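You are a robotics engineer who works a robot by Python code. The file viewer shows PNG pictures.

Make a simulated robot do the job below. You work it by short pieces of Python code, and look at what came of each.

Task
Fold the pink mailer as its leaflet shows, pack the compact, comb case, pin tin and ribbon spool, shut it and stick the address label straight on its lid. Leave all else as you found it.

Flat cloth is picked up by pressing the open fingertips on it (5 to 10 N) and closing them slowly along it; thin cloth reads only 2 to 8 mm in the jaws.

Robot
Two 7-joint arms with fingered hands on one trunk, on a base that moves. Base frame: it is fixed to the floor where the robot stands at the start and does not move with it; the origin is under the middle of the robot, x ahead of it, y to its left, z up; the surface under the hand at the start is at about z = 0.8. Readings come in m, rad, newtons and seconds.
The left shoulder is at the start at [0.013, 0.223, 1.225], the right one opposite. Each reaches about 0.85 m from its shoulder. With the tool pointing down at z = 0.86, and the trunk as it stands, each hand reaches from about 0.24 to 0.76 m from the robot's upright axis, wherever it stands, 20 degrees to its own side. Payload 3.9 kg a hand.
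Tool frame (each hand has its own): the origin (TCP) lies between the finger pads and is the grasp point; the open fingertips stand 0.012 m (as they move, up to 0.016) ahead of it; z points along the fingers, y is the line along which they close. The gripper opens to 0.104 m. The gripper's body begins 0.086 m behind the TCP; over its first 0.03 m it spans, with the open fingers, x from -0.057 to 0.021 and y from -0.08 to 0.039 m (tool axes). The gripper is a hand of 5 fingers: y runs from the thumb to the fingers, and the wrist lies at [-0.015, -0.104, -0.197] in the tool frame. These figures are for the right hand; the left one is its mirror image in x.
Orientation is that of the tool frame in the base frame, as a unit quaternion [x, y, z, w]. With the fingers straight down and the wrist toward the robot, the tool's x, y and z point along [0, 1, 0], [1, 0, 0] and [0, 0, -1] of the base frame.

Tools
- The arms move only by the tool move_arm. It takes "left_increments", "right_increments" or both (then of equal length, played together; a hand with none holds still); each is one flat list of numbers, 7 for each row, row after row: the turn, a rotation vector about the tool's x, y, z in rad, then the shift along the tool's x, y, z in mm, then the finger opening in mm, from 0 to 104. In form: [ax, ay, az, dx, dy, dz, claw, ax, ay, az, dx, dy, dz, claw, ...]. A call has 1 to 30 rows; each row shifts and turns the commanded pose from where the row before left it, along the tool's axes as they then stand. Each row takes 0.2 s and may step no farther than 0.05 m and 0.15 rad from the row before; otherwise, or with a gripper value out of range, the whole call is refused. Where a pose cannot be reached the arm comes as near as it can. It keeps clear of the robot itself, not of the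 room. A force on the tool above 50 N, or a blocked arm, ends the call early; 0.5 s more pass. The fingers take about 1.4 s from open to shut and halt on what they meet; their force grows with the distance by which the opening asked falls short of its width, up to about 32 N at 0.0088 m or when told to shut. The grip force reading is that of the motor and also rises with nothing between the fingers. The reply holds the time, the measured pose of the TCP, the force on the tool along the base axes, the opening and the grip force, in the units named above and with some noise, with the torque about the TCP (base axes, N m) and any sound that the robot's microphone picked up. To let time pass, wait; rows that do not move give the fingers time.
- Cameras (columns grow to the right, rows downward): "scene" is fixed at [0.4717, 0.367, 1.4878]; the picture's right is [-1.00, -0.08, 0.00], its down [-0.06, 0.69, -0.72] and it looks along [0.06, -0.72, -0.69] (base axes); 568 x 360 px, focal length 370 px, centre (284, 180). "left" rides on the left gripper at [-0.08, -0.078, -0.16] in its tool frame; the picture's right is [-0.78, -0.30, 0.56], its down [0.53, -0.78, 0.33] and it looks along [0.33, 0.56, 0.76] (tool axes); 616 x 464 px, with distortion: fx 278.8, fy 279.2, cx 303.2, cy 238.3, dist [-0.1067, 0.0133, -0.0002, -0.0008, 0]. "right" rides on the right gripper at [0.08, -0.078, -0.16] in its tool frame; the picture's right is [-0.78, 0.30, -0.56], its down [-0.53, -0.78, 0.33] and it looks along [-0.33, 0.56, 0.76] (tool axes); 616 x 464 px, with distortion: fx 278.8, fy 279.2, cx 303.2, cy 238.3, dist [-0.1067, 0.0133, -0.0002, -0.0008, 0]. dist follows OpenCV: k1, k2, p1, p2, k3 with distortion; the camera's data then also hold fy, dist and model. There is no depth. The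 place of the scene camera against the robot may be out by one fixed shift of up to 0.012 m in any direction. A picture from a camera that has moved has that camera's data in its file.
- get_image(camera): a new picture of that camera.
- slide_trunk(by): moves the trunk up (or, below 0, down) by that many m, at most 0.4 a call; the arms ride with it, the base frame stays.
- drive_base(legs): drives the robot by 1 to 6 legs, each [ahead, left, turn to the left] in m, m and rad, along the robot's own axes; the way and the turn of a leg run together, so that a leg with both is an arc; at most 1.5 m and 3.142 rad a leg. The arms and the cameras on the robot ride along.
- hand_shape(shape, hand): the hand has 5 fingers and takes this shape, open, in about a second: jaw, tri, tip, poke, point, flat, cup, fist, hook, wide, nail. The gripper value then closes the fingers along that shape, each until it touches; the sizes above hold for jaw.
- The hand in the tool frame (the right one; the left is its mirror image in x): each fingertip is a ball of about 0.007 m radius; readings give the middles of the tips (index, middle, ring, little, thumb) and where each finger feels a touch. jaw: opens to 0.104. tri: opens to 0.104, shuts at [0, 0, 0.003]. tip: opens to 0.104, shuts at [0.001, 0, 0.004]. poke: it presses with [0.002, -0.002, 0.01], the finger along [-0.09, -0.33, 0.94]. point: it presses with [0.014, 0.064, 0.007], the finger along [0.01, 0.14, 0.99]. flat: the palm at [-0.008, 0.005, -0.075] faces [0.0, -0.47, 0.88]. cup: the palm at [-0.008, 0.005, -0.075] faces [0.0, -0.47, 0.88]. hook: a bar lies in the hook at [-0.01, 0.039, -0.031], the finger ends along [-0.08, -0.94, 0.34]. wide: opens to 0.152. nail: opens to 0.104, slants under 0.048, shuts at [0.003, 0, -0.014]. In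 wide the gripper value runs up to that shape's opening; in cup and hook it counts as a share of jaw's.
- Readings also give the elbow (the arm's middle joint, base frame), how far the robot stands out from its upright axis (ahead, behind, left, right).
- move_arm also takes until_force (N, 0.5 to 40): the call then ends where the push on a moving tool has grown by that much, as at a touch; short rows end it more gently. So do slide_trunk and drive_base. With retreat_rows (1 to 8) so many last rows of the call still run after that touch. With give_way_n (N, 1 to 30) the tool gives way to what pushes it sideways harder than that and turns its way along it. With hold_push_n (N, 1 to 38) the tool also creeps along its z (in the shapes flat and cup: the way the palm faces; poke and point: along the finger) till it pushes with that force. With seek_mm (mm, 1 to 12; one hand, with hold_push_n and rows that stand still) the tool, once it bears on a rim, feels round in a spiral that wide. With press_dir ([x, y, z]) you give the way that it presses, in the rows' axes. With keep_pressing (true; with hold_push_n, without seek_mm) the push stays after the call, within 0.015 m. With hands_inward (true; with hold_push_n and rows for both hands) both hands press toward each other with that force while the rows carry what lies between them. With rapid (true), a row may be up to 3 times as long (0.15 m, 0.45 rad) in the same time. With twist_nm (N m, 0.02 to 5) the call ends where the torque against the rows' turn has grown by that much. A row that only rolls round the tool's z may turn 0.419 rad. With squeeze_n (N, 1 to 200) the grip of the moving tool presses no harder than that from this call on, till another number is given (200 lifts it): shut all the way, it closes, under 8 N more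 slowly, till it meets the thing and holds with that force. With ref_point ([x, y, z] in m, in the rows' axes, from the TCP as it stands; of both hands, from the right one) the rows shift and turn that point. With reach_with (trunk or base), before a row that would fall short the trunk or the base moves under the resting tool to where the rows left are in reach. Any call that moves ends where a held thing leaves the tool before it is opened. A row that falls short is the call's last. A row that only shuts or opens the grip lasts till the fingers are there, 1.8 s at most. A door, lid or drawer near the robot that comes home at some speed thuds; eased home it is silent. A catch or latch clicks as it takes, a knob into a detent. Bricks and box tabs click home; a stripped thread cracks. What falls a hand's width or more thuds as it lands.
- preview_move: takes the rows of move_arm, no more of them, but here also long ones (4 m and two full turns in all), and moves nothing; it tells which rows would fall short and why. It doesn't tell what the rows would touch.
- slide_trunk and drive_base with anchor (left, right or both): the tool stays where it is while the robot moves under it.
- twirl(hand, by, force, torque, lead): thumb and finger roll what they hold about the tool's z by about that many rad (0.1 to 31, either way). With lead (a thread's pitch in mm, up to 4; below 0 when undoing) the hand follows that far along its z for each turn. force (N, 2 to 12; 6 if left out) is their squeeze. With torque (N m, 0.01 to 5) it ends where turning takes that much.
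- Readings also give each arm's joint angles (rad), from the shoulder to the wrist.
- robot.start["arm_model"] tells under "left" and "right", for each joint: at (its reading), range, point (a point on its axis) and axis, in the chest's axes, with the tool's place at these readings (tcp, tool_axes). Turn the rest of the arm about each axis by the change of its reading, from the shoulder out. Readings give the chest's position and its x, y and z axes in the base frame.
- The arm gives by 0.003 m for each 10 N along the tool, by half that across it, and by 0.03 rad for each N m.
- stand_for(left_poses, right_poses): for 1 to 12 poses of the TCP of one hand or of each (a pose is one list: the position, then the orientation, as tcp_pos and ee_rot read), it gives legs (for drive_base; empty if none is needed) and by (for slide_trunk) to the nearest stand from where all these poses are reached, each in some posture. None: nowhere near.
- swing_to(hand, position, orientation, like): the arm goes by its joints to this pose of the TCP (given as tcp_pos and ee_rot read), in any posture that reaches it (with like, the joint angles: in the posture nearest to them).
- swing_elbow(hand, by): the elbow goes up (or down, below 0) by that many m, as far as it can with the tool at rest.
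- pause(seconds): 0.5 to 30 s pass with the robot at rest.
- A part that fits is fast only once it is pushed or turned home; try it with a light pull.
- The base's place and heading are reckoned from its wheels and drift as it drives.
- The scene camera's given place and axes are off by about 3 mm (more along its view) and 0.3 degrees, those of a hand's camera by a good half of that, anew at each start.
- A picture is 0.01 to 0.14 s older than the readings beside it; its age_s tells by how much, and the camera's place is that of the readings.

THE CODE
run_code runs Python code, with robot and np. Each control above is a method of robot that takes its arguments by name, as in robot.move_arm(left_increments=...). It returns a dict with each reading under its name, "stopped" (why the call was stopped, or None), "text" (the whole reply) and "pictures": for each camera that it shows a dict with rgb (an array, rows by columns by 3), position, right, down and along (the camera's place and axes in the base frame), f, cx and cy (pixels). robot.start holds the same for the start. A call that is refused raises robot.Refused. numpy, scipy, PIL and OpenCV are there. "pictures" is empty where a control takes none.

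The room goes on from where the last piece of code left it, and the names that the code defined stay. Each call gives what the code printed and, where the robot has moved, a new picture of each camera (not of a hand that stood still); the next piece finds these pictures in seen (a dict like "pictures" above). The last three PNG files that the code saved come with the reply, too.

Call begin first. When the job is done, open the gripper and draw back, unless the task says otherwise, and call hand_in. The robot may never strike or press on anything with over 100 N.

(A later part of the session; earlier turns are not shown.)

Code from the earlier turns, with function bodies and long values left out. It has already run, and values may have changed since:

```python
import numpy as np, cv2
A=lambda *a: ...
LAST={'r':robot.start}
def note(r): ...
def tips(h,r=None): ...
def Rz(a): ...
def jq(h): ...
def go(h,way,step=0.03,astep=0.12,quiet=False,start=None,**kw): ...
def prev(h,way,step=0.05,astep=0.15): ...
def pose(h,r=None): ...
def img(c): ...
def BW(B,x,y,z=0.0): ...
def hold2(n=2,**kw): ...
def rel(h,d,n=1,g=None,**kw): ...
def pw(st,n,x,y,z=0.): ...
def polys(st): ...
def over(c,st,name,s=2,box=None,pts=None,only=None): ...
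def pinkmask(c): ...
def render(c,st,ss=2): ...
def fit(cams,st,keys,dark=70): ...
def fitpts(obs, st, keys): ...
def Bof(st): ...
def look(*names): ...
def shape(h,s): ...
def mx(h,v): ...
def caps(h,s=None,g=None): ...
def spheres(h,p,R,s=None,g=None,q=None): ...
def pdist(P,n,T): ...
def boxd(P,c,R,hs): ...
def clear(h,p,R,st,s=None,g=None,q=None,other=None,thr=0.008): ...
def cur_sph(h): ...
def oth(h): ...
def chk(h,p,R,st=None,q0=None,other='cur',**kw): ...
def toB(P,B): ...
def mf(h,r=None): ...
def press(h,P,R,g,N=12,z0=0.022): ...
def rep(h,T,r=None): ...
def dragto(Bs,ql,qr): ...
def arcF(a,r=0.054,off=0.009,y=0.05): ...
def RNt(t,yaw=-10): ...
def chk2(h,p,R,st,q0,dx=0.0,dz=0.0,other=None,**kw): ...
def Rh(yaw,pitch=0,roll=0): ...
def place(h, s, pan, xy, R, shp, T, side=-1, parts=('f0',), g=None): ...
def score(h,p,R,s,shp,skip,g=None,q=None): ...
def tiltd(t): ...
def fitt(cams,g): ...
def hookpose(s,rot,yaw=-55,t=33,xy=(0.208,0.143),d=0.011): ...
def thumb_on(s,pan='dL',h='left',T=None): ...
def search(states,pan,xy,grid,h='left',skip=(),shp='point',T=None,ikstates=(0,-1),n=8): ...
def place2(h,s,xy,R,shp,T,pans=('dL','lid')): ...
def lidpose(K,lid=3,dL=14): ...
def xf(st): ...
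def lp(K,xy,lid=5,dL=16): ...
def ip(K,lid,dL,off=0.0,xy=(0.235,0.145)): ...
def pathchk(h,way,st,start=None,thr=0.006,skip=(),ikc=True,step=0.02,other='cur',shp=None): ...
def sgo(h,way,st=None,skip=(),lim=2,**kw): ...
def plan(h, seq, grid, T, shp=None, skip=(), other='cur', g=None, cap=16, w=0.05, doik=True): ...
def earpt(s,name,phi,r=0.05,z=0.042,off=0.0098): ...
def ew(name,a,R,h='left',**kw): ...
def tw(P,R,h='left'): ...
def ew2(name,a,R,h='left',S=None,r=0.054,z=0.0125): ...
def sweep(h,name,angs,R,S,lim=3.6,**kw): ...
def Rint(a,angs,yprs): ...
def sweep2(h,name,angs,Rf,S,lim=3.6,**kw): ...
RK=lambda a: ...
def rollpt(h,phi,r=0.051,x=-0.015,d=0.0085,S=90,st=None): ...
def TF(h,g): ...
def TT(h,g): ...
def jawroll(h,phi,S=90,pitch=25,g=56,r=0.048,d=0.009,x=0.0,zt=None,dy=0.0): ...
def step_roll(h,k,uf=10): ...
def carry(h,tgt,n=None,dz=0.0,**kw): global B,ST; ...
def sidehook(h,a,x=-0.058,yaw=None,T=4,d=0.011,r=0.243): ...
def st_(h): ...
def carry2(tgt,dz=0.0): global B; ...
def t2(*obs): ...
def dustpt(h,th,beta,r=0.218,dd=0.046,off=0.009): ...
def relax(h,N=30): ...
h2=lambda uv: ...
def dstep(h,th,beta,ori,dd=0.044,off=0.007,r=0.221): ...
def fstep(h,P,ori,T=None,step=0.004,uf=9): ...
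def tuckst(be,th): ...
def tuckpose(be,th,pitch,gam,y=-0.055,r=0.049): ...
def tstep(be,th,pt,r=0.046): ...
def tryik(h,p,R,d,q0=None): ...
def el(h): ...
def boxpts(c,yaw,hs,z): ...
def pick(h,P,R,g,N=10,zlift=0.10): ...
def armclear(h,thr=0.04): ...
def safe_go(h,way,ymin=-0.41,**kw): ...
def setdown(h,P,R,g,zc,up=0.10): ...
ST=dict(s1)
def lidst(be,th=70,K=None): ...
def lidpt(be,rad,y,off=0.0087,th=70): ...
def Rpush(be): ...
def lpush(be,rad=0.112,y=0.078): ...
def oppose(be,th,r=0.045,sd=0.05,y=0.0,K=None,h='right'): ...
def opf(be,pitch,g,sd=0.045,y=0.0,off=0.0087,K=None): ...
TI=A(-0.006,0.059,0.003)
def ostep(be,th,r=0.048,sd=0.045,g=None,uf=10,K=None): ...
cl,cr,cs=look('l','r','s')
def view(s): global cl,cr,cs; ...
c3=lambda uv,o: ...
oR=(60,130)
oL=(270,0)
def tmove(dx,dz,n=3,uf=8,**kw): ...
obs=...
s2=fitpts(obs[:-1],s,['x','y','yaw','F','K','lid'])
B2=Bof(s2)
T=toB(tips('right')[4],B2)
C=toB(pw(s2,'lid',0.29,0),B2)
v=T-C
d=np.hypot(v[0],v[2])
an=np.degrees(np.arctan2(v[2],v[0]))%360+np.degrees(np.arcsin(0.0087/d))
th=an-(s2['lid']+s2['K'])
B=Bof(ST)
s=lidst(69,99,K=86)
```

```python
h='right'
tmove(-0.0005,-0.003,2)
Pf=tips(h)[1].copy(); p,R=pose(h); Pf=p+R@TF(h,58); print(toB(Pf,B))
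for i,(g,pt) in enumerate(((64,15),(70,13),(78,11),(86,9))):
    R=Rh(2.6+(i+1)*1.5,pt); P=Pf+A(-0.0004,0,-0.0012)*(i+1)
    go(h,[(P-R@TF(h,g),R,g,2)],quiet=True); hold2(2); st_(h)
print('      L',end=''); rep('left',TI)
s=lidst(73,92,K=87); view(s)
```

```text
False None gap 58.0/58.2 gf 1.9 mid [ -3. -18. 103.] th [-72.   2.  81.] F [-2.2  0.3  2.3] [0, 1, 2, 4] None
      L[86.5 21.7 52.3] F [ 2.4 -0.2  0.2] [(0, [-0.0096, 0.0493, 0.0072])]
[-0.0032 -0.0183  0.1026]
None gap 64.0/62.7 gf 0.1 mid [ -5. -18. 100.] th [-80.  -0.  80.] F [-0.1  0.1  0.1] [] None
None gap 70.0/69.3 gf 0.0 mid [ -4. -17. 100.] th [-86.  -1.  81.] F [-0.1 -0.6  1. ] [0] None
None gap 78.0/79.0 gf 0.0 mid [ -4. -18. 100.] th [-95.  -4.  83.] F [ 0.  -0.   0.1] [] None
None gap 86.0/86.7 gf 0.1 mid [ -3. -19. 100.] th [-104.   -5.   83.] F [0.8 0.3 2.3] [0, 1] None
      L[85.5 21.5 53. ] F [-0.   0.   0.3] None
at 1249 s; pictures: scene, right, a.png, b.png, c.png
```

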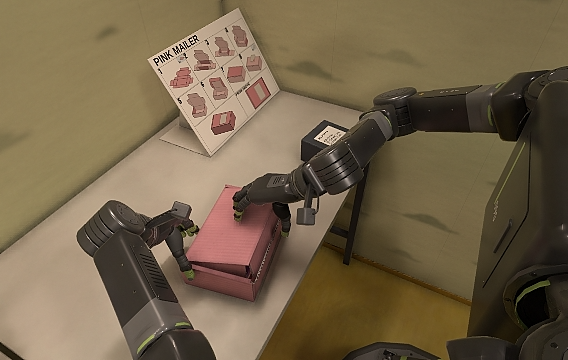

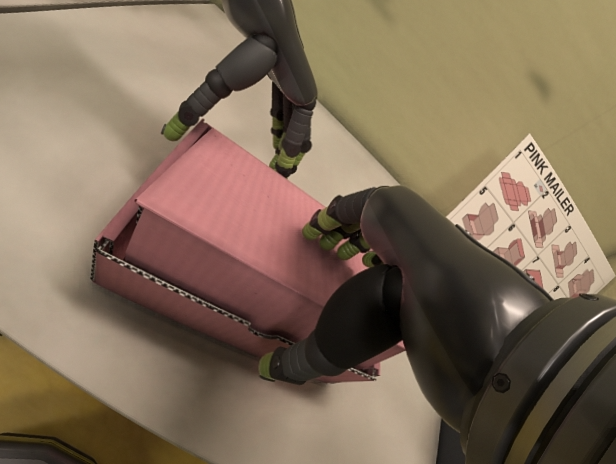

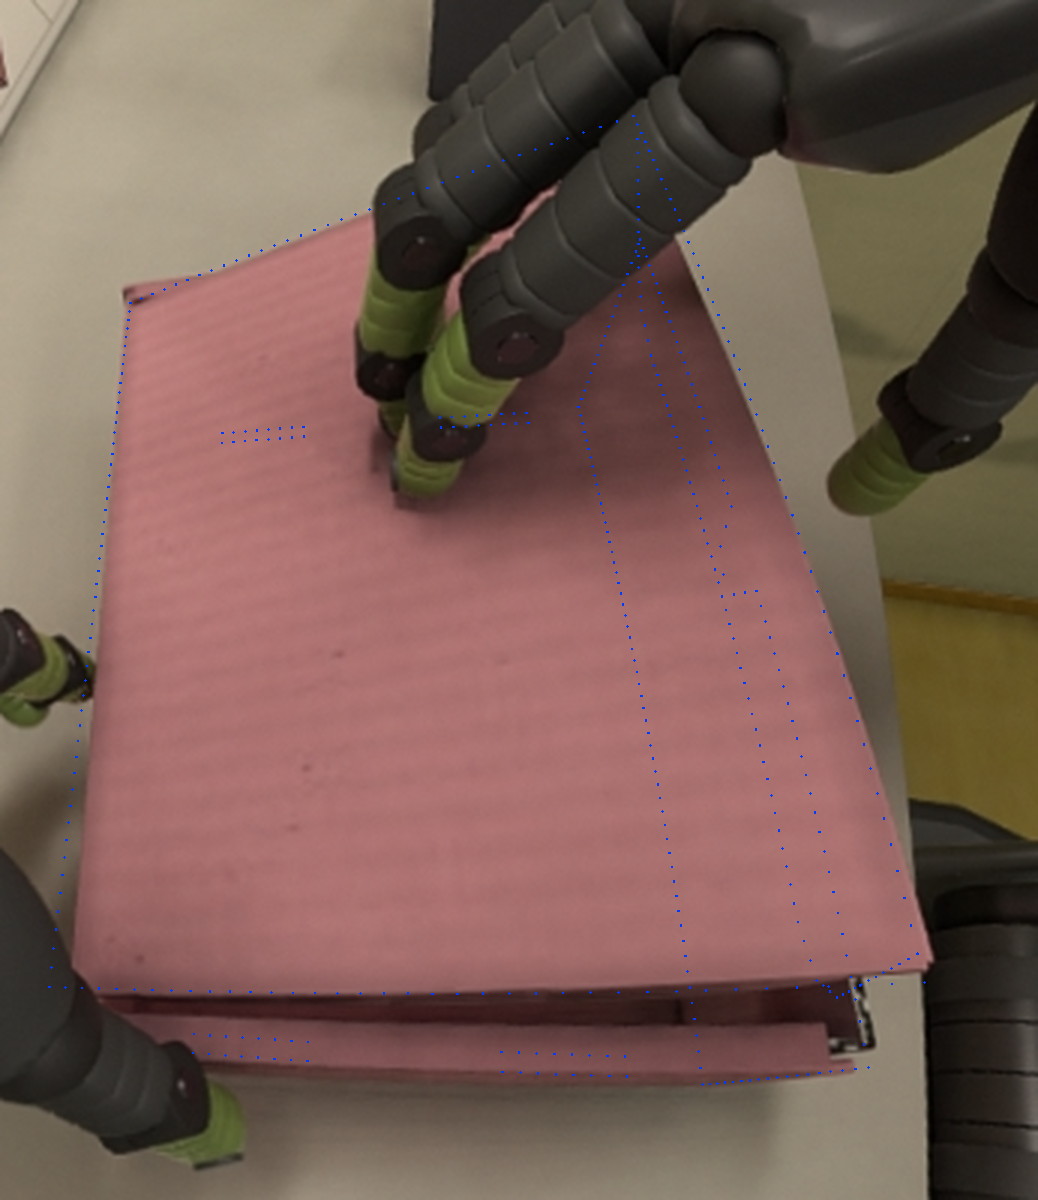

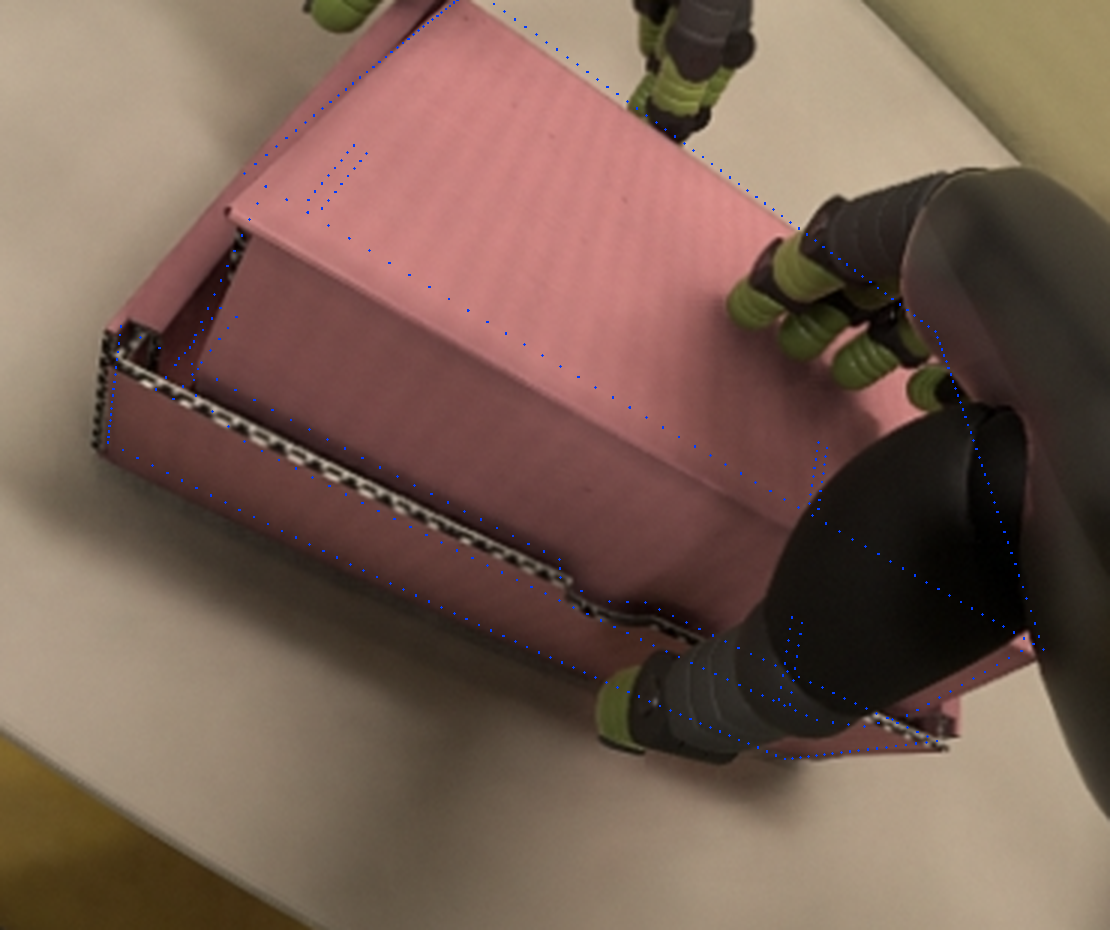

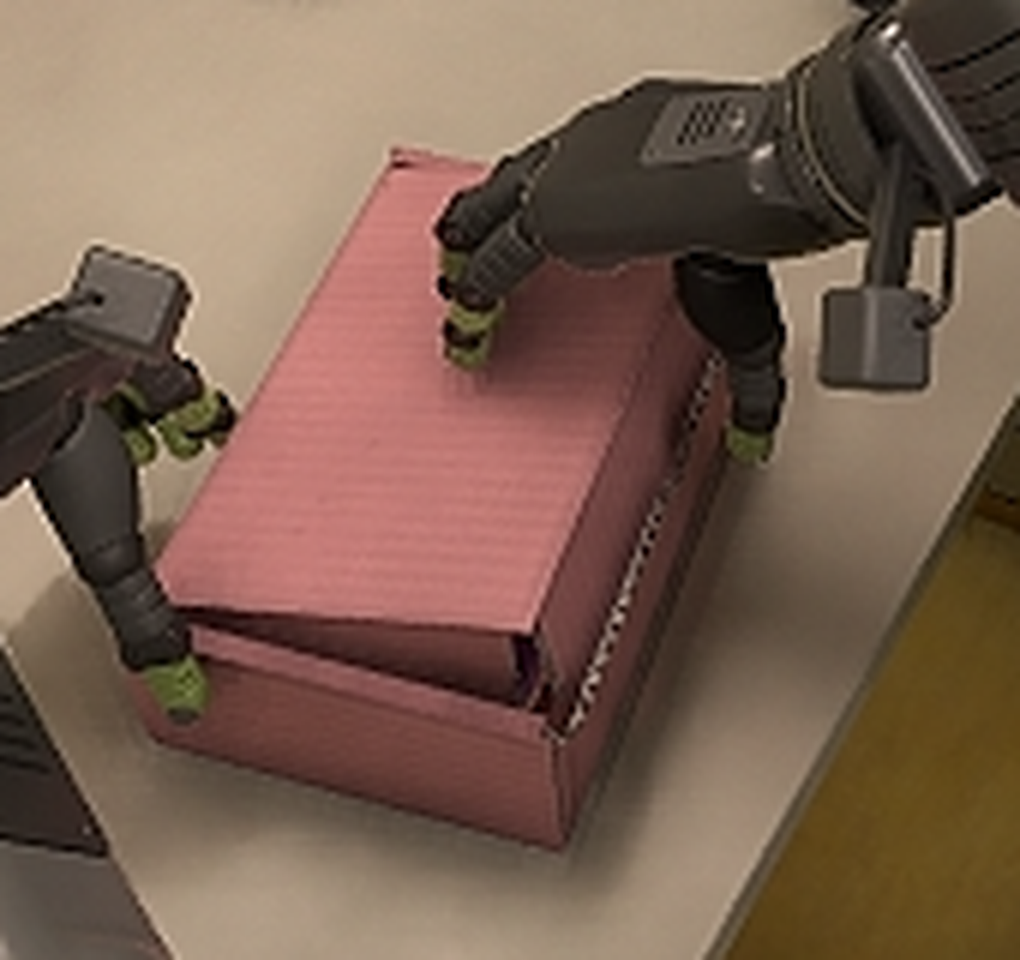

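```python
rel('left',Rz(B[2])@A(0.012,0,0.0),2)
R=Rh(B[2],6); g=86
for x,z in ((-0.006,0.094),(-0.008,0.088),(-0.009,0.083),(-0.0095,0.079)):
    go(h,[(BW(B,x,-0.012,z)-R@TF(h,g),R,g)],step=0.003,quiet=True,until_force=7); stp=LAST['r']['stopped']; hd=LAST['r'].get('heard'); hold2(2); print(bool(stp),hd,end=' '); st_(h)
    if stp: break
s=lidst(90,90,K=89); view(s)
```

```text
False None None gap 86.0/85.3 gf 0.0 mid [ -6. -12.  94.] th [-107.    0.   84.] F [ 0.8 -0.9  2.6] [1] None
False None None gap 86.0/86.3 gf 0.1 mid [ -8. -12.  87.] th [-109.   -2.   78.] F [0.1 0.8 2.4] [1] None
False None None gap 86.0/85.5 gf 0.1 mid [ -8. -13.  84.] th [-109.   -2.   75.] F [ 0.5 -0.1  2.2] [1] None
False None None gap 86.0/86.0 gf 0.1 mid [-10. -13.  78.] th [-111.   -1.   68.] F [ 0.2 -0.1  1.5] [1] None
at 1259 s; pictures: scene, right, left, a.png, b.png, c.png
```

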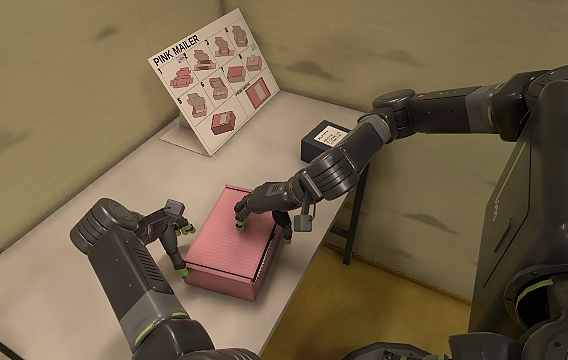

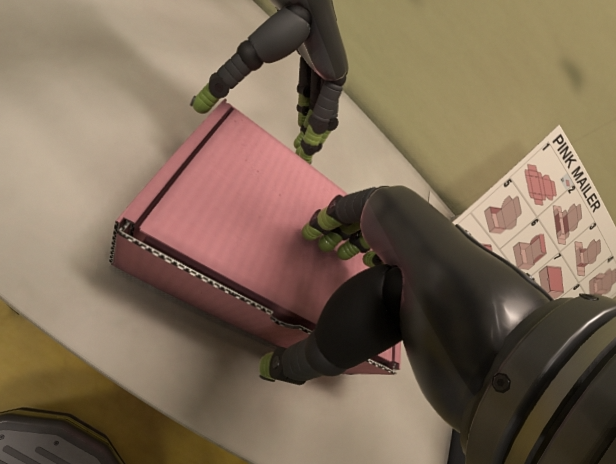

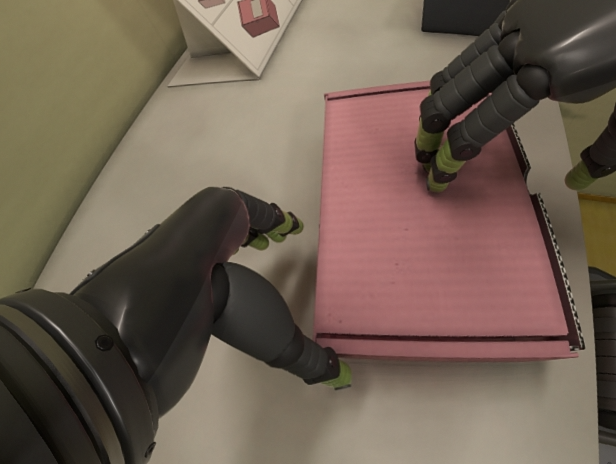

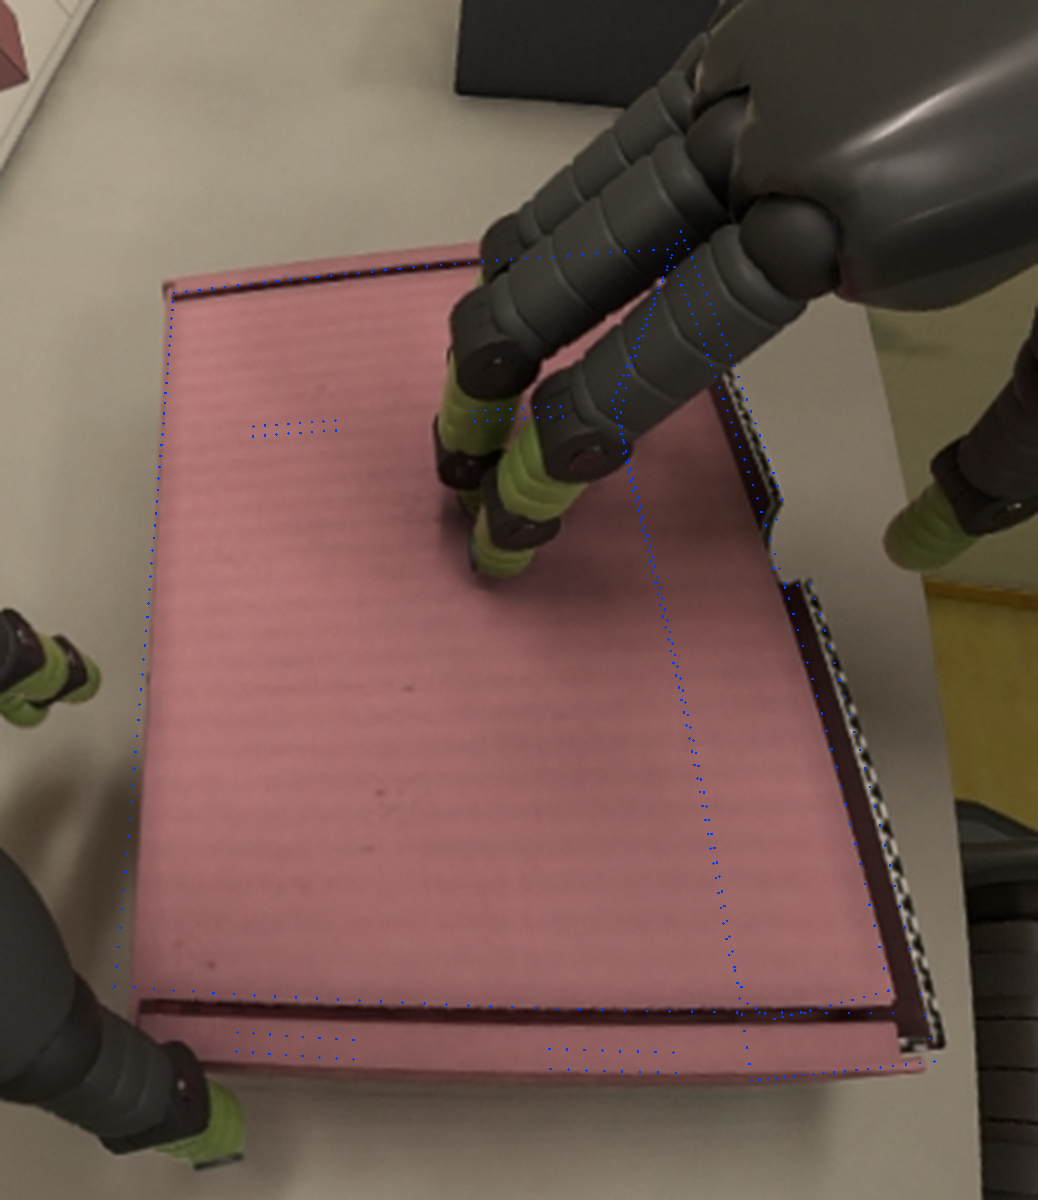

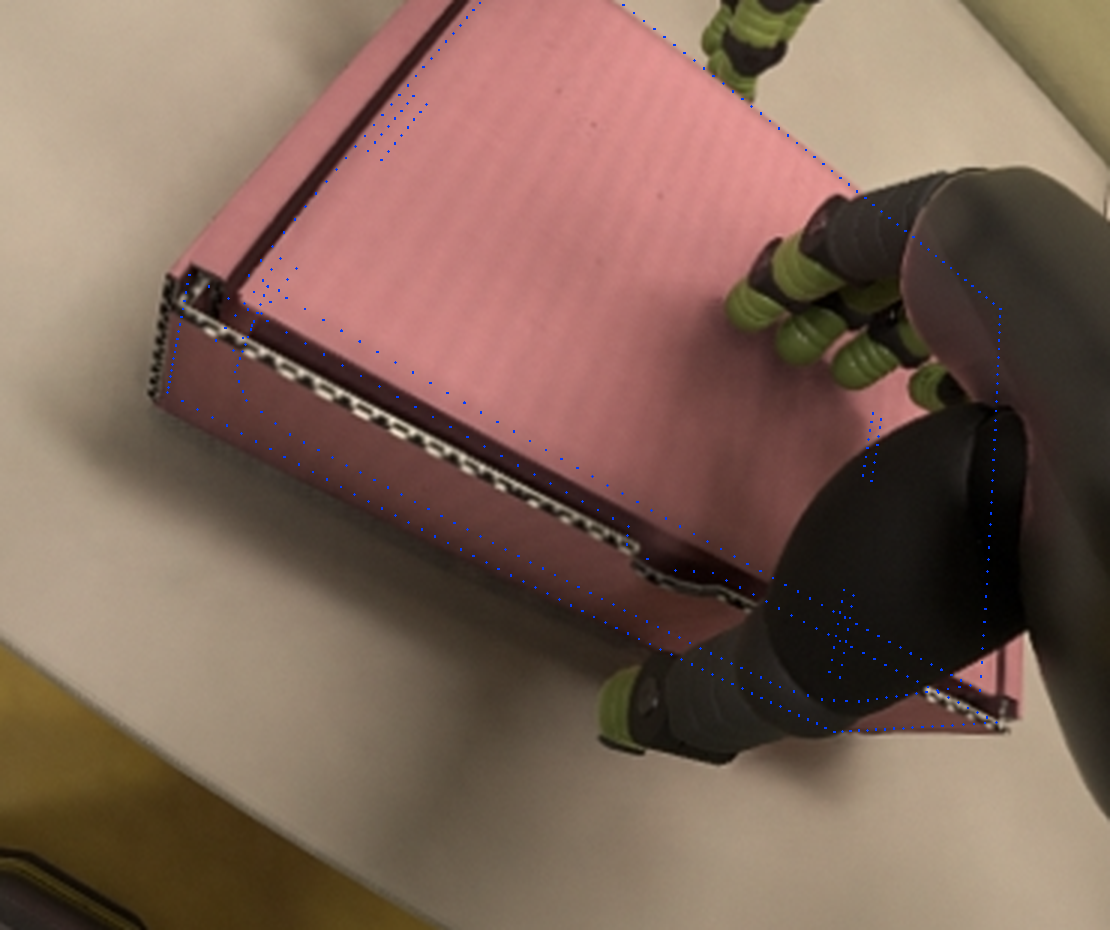

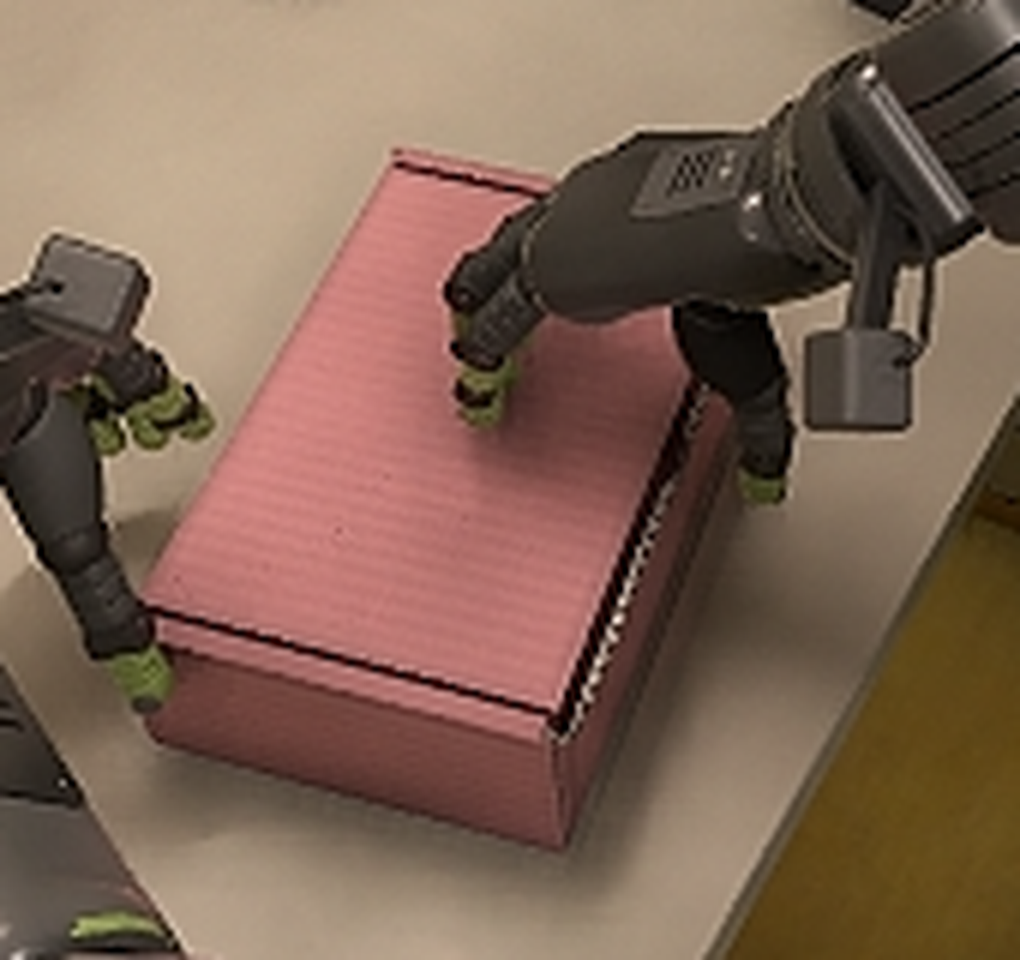

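```python
for i in range(4):
    rel(h,(0,0,-0.002),2,until_force=5); stp=LAST['r']['stopped']; hd=LAST['r'].get('heard'); hold2(3); print(bool(stp),hd,end=' '); st_(h)
    if mf(h)[2]>7: break
note(robot.pause(seconds=4)); st_(h)
c0=img('left')
for i in range(4):
    rel(h,(0,0,0.003),2); hold2(3); st_(h)
rel(h,(0,0,0.03),3); note(robot.pause(seconds=2))
view(s); over(c0,s,'c.png',3,box=(270,0,616,400),only=['tuck','F','lid'])
```

```text
False None None gap 86.0/85.9 gf 0.0 mid [-10. -11.  75.] th [-111.    1.   65.] F [-0.8 -0.1  1.6] [1] None
False None None gap 86.0/85.5 gf 0.0 mid [ -8. -12.  73.] th [-109.   -1.   63.] F [-1.4  0.2  3.4] [1] None
False None None gap 86.0/85.7 gf 0.1 mid [ -9. -13.  73.] th [-109.   -1.   63.] F [-1.5 -0.6  4.7] [1] None
False None None gap 86.0/85.3 gf 0.2 mid [-10. -13.  74.] th [-111.   -1.   63.] F [-2.8 -0.4  8.4] [1] None
None gap 86.0/86.5 gf 0.0 mid [-10. -13.  75.] th [-110.   -1.   64.] F [-3.  -0.5  8.4] [1] None
None gap 86.0/85.8 gf 0.1 mid [ -8. -12.  74.] th [-110.   -1.   65.] F [-1.9 -0.1  4.6] [1] None
None gap 86.0/85.6 gf 0.1 mid [-11. -13.  75.] th [-110.   -2.   65.] F [-0.  -0.1  0.2] [] None
None gap 86.0/85.6 gf 0.0 mid [-10. -12.  79.] th [-110.   -1.   69.] F [-0.1  0.  -0.1] [] None
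None gap 86.0/85.6 gf 0.1 mid [-10. -13.  80.] th [-110.   -1.   71.] F [-0.2 -0.1 -0. ] [] None
at 1280 s; pictures: scene, right, a.png, b.png, c.png
```

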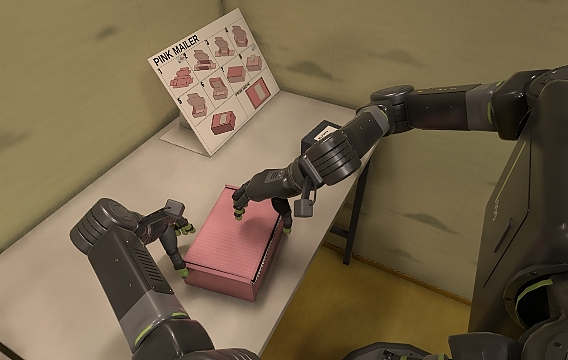

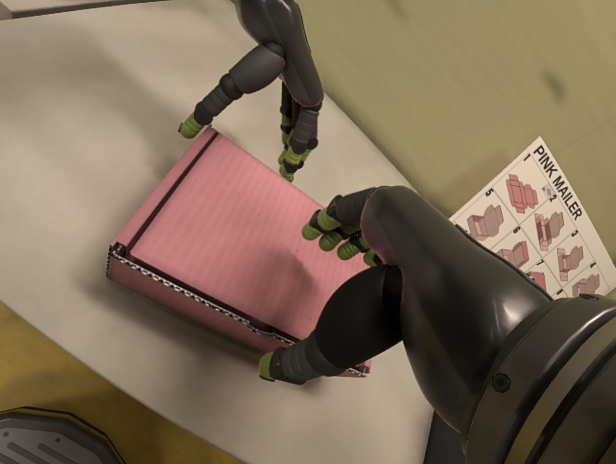

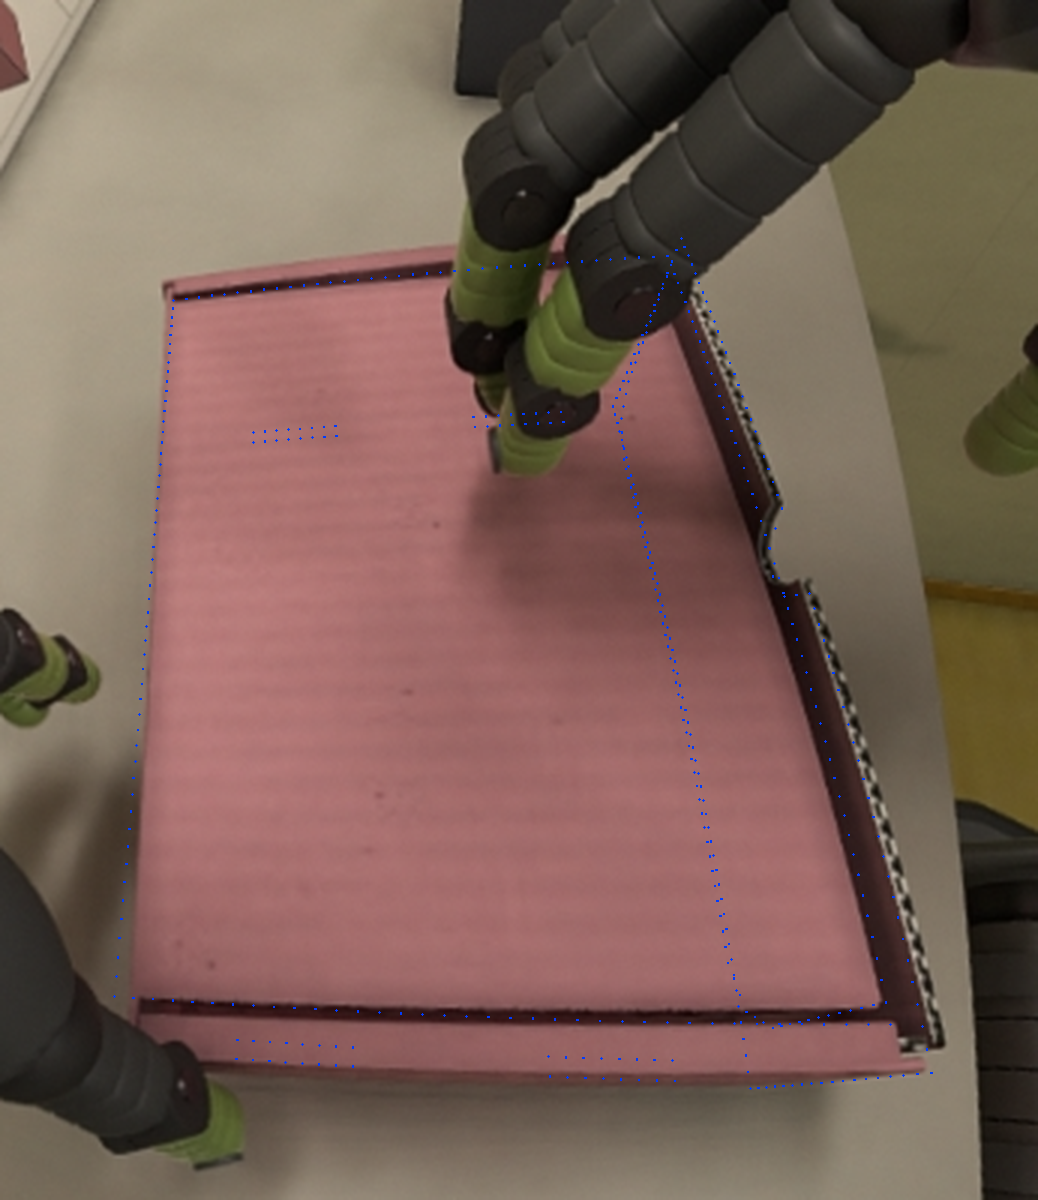

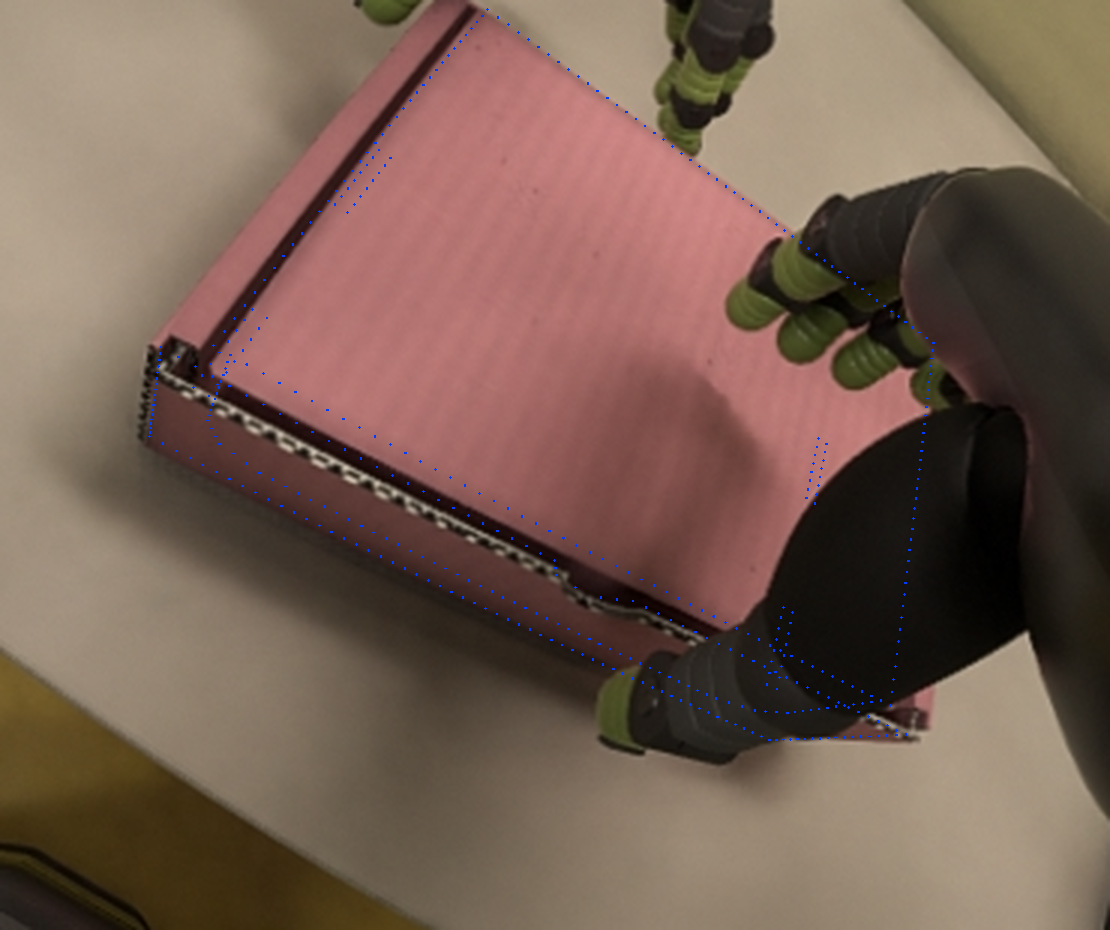

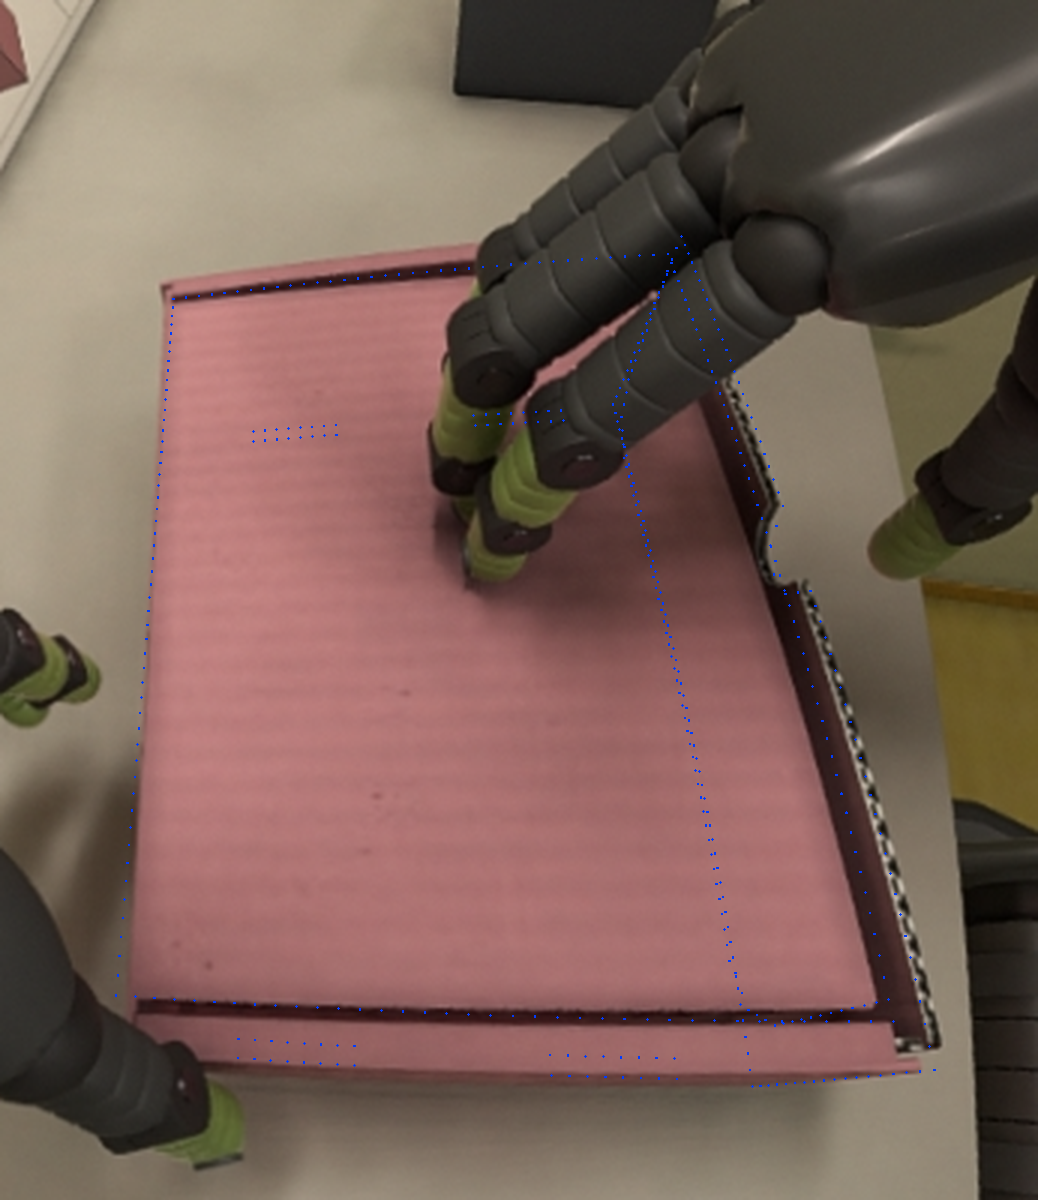

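```python
ST.update(lid=92,K=89,tuck=86,F=87.5,dL=95,dR=95)
p,R=pose('left')
sgo('left',[(p+A(0.01,0.02,0.07),R,104),(A(0.60,0.30,0.98),Rh(-50,5),104)],quiet=True,step=0.025)
p,R=pose('right')
way=[(p+A(0,-0.02,0.06),R,86),(A(0.56,-0.12,0.99),Rh(10,15),86),(A(0.555,-0.235,0.965),Rh(0,20),86)]
pathchk('right',way,ST,thr=0.03); prev('right',way)
for pt in (90,80,70):
    for yw in (-8,0,10):
        R=Rh(yw,pt); print(pt,yw,end=''); q=chk('right',A(0.482,-0.2525,0.881),R,ST,q0=A(-0.2,0.3,-0.2,1.8,0.3,0.5,0.0),s='tri',g=20,thr=0.015)
```

```text
path left ikerr 0 q [ 1.02  0.88 -0.85  1.87  1.34 -1.18 -0.08] {}
   path right ikerr 0 q [ 0.84  1.6  -1.07  2.26  0.47 -0.73  1.23] {}
every row is in reach
right fingertips at the last pose, as now bent (base frame): [[0.468, -0.444, 0.979], [0.462, -0.46, 0.979], [0.455, -0.476, 0.983], [0.442, -0.487, 0.996], [0.378, -0.413, 0.945]]
90 -8  p [ 0.482 -0.252  0.881] ik 0.0mm 0.0deg [-0.44  0.3   0.17  1.65  0.37  0.99 -0.01] el [ 0.01 -0.2   0.9 ] {'thumb-disp': 11, 'f0-label': 6, 'thumb-label': 5, 'f1-label': 6}
90 0  p [ 0.482 -0.252  0.881] ik 0.0mm 0.0deg [-0.45  0.41  0.13  1.61  0.37  1.04  0.11] el [ 0.01 -0.23  0.91] {'thumb-disp': 11, 'f0-label': 6, 'curl-label': 15, 'thumb-label': 5, 'f1-label': 6}
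90 10  p [ 0.482 -0.252  0.881] ik 0.0mm 0.0deg [-0.43  0.54  0.08  1.54  0.36  1.13  0.26] el [ 0.03 -0.27  0.92] {'thumb-disp': 11, 'f1-disp': 15, 'f0-label': 6, 'curl-label': 9, 'thumb-label': 5, 'f1-label': 6}
80 -8  p [ 0.482 -0.252  0.881] ik 0.0mm 0.0deg [-0.53  0.28  0.22  1.82  0.38  0.73 -0.02] el [-0.02 -0.19  0.91] {'f0-disp': 15, 'thumb-disp': 14, 'f1-disp': 14, 'f0-label': 5, 'thumb-label': 5, 'f1-label': 5}
80 0  p [ 0.482 -0.252  0.881] ik 0.0mm 0.0deg [-0.54  0.42  0.19  1.77  0.39  0.79  0.11] el [-0.01 -0.24  0.92] {'thumb-disp': 14, 'f1-disp': 13, 'f0-label': 5, 'curl-label': 15, 'thumb-label': 5, 'f1-label': 5}
80 10  p [ 0.482 -0.252  0.881] ik 0.0mm 0.0deg [-0.55  0.59  0.14  1.69  0.38  0.9   0.26] el [ 0.   -0.28  0.95] {'thumb-disp': 14, 'f1-disp': 12, 'f0-label': 5, 'curl-label': 9, 'thumb-label': 5, 'f1-label': 5}
70 -8  p [ 0.482 -0.252  0.881] ik 0.0mm 0.0deg [-0.58  0.26  0.28  1.97  0.39  0.45 -0.01] el [-0.03 -0.19  0.91] {'f0-disp': 12, 'f1-disp': 11, 'f0-label': 4, 'thumb-label': 5, 'f1-label': 4}
70 0  p [ 0.482 -0.252  0.881] ik 0.0mm 0.0deg [-0.62  0.44  0.25  1.92  0.41  0.53  0.11] el [-0.03 -0.24  0.94] {'f0-disp': 13, 'f1-disp': 10, 'f0-label': 4, 'thumb-label': 5, 'f1-label': 4}
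70 10  p [ 0.482 -0.252  0.881] ik 0.0mm 0.0deg [-0.64  0.63  0.21  1.84  0.4   0.66  0.26] el [-0.01 -0.29  0.97] {'f0-disp': 14, 'f1-disp': 10, 'f0-label': 4, 'curl-label': 11, 'thumb-label': 5, 'f1-label': 4}
at 1286 s; pictures: scene, left
```

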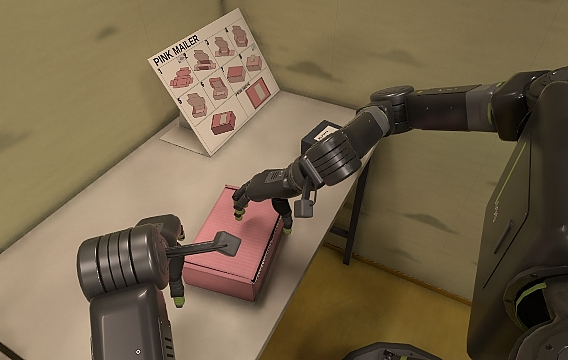

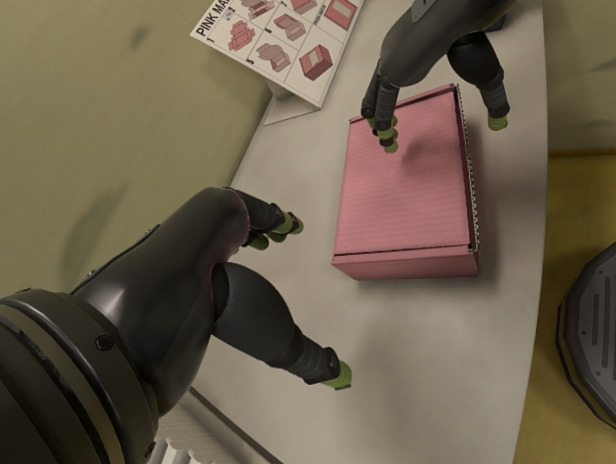

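```python
p,R=pose('right'); LP=[]
for w in [(p+A(0,-0.01,0.06),R,86),(A(0.58,-0.02,0.99),Rh(5,30),86),(A(0.585,-0.15,0.98),Rh(-10,30),86)]:
    safe_go('right',[w],ymin=-0.36)
    LP.append(img('right'))
print(jq('right').round(2))
over(LP[-1],None,'a.png',2); over(LP[-2],None,'b.png',2)
```

```text
path right ikerr 0 q [ 1.16  0.46 -1.19  2.13  0.57 -1.7   1.21] {}
   arm [ 0.414 -0.22   1.058] {}
   path right ikerr 0 q [ 1.    0.91 -1.21  2.38  0.1  -1.39  1.31] {}
   arm [ 0.318 -0.347  1.069] {}
   path right ikerr 0 q [ 0.93  1.2  -1.16  2.36  0.09 -1.32  1.46] {}
   swung [ 0.247 -0.398  1.1  ] -> [ 0.232 -0.384  1.046]
   arm [ 0.232 -0.384  1.046] {}
[ 0.56  1.08 -0.74  2.37  0.07 -1.35  1.25]
at 1295 s; pictures: scene, right, a.png, b.png
```

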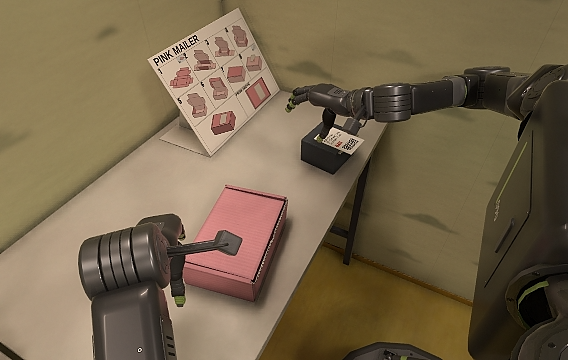

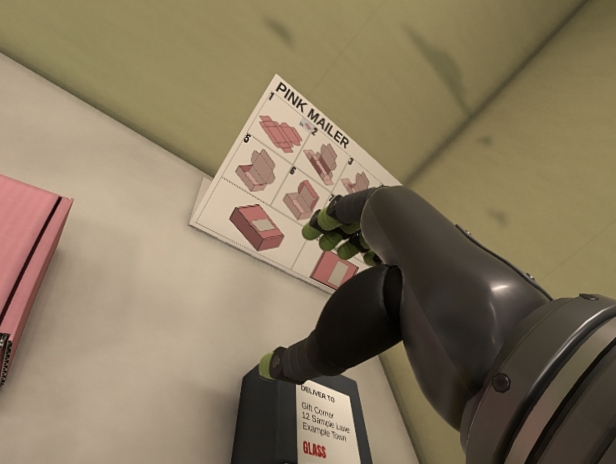

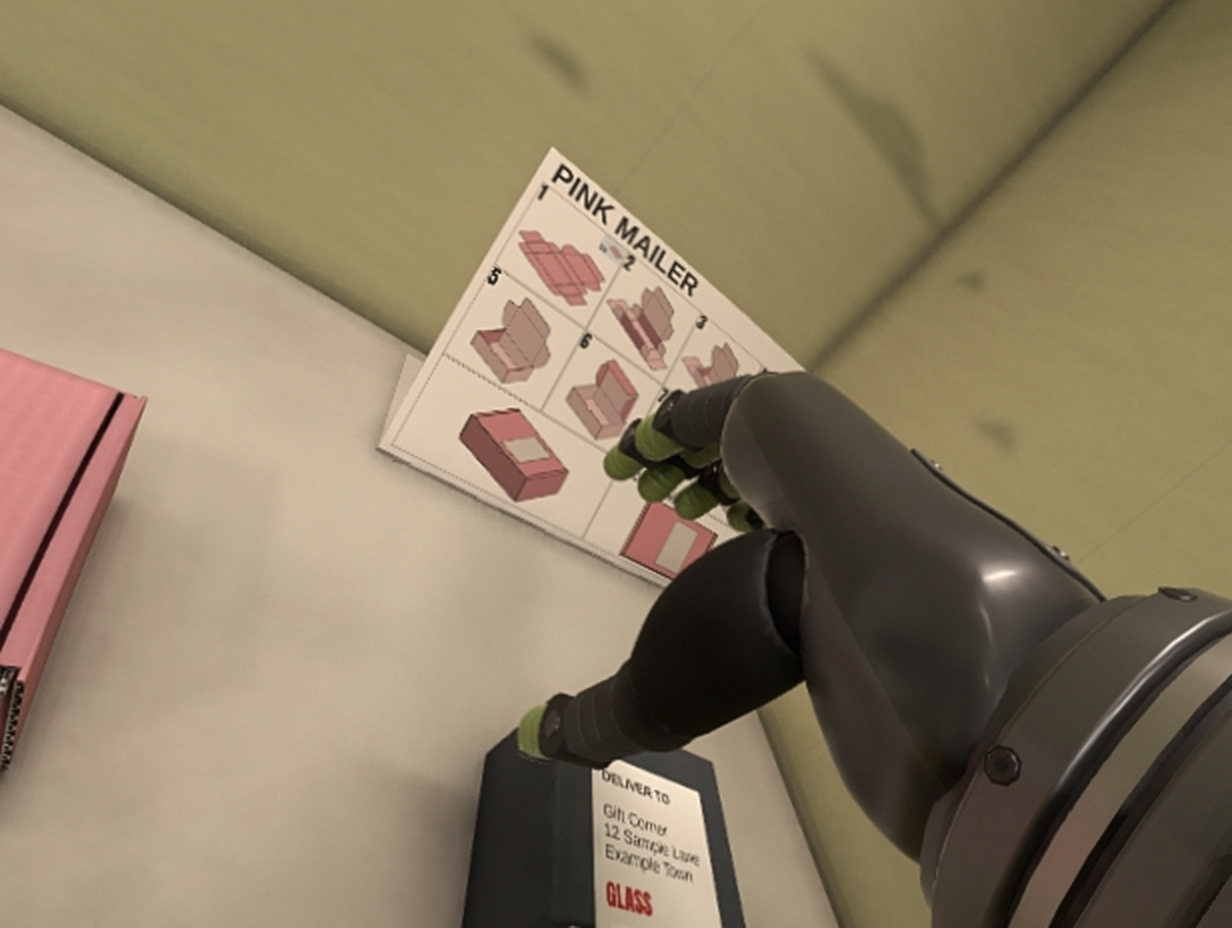

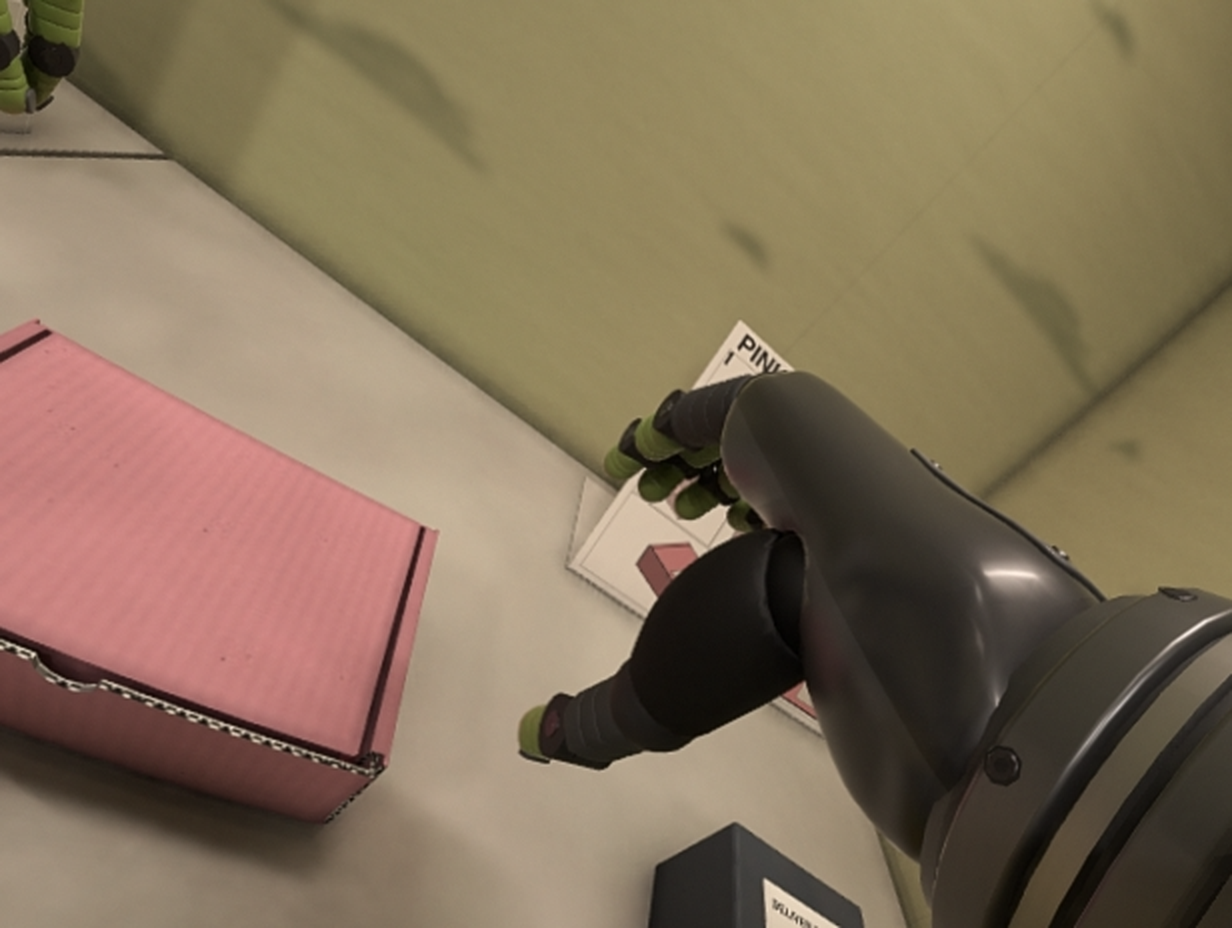

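```python
way=[(A(0.56,-0.11,0.94),Rh(-5,55),60),(A(0.50,-0.13,0.90),Rh(-8,75),50),(A(0.445,-0.17,0.885),Rh(-8,80),50)]
pathchk('right',way,ST,thr=0.03); prev('right',way)
for w in way:
    safe_go('right',[w],ymin=-0.36); LP.append(img('right'))
shape('right','tri')
print(jq('right').round(2))
over(LP[-1],None,'a.png',2); over(LP[-2],None,'b.png',2)
```

```text
path right ikerr 0 q [-0.09  1.02 -1.08  1.96 -1.77 -1.6   2.22] {}
every row is in reach
right fingertips at the last pose, as now bent (base frame): [[0.359, -0.329, 0.933], [0.35, -0.343, 0.933], [0.338, -0.356, 0.935], [0.317, -0.361, 0.936], [0.34, -0.325, 0.834]]
   path right ikerr 0 q [ 0.22  0.99 -0.91  2.29 -0.91 -1.17  1.64] {}
   swung [ 0.183 -0.363  0.991] -> [ 0.127 -0.319  0.938]
   arm [ 0.127 -0.319  0.938] {}
   path right ikerr 0 q [-0.27  0.77 -0.63  2.04 -1.77 -1.13  2.09] {}
   arm [ 0.062 -0.307  0.934] {}
   path right ikerr 0 q [-0.47  0.81 -0.54  1.96 -1.99 -1.28  2.33] {}
   arm [ 0.04  -0.33   0.966] {}
right tri tips [[0.0085, 0.0569, 0.004], [-0.0089, 0.0575, 0.0044], [-0.0248, -0.0086, -0.0509], [-0.0364, -0.0092, -0.0581], [-0.0001, -0.0581, 0.0019]]
[-0.47  0.8  -0.55  1.97 -1.99 -1.27  2.32]
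at 1305 s; pictures: scene, right, a.png, b.png
```

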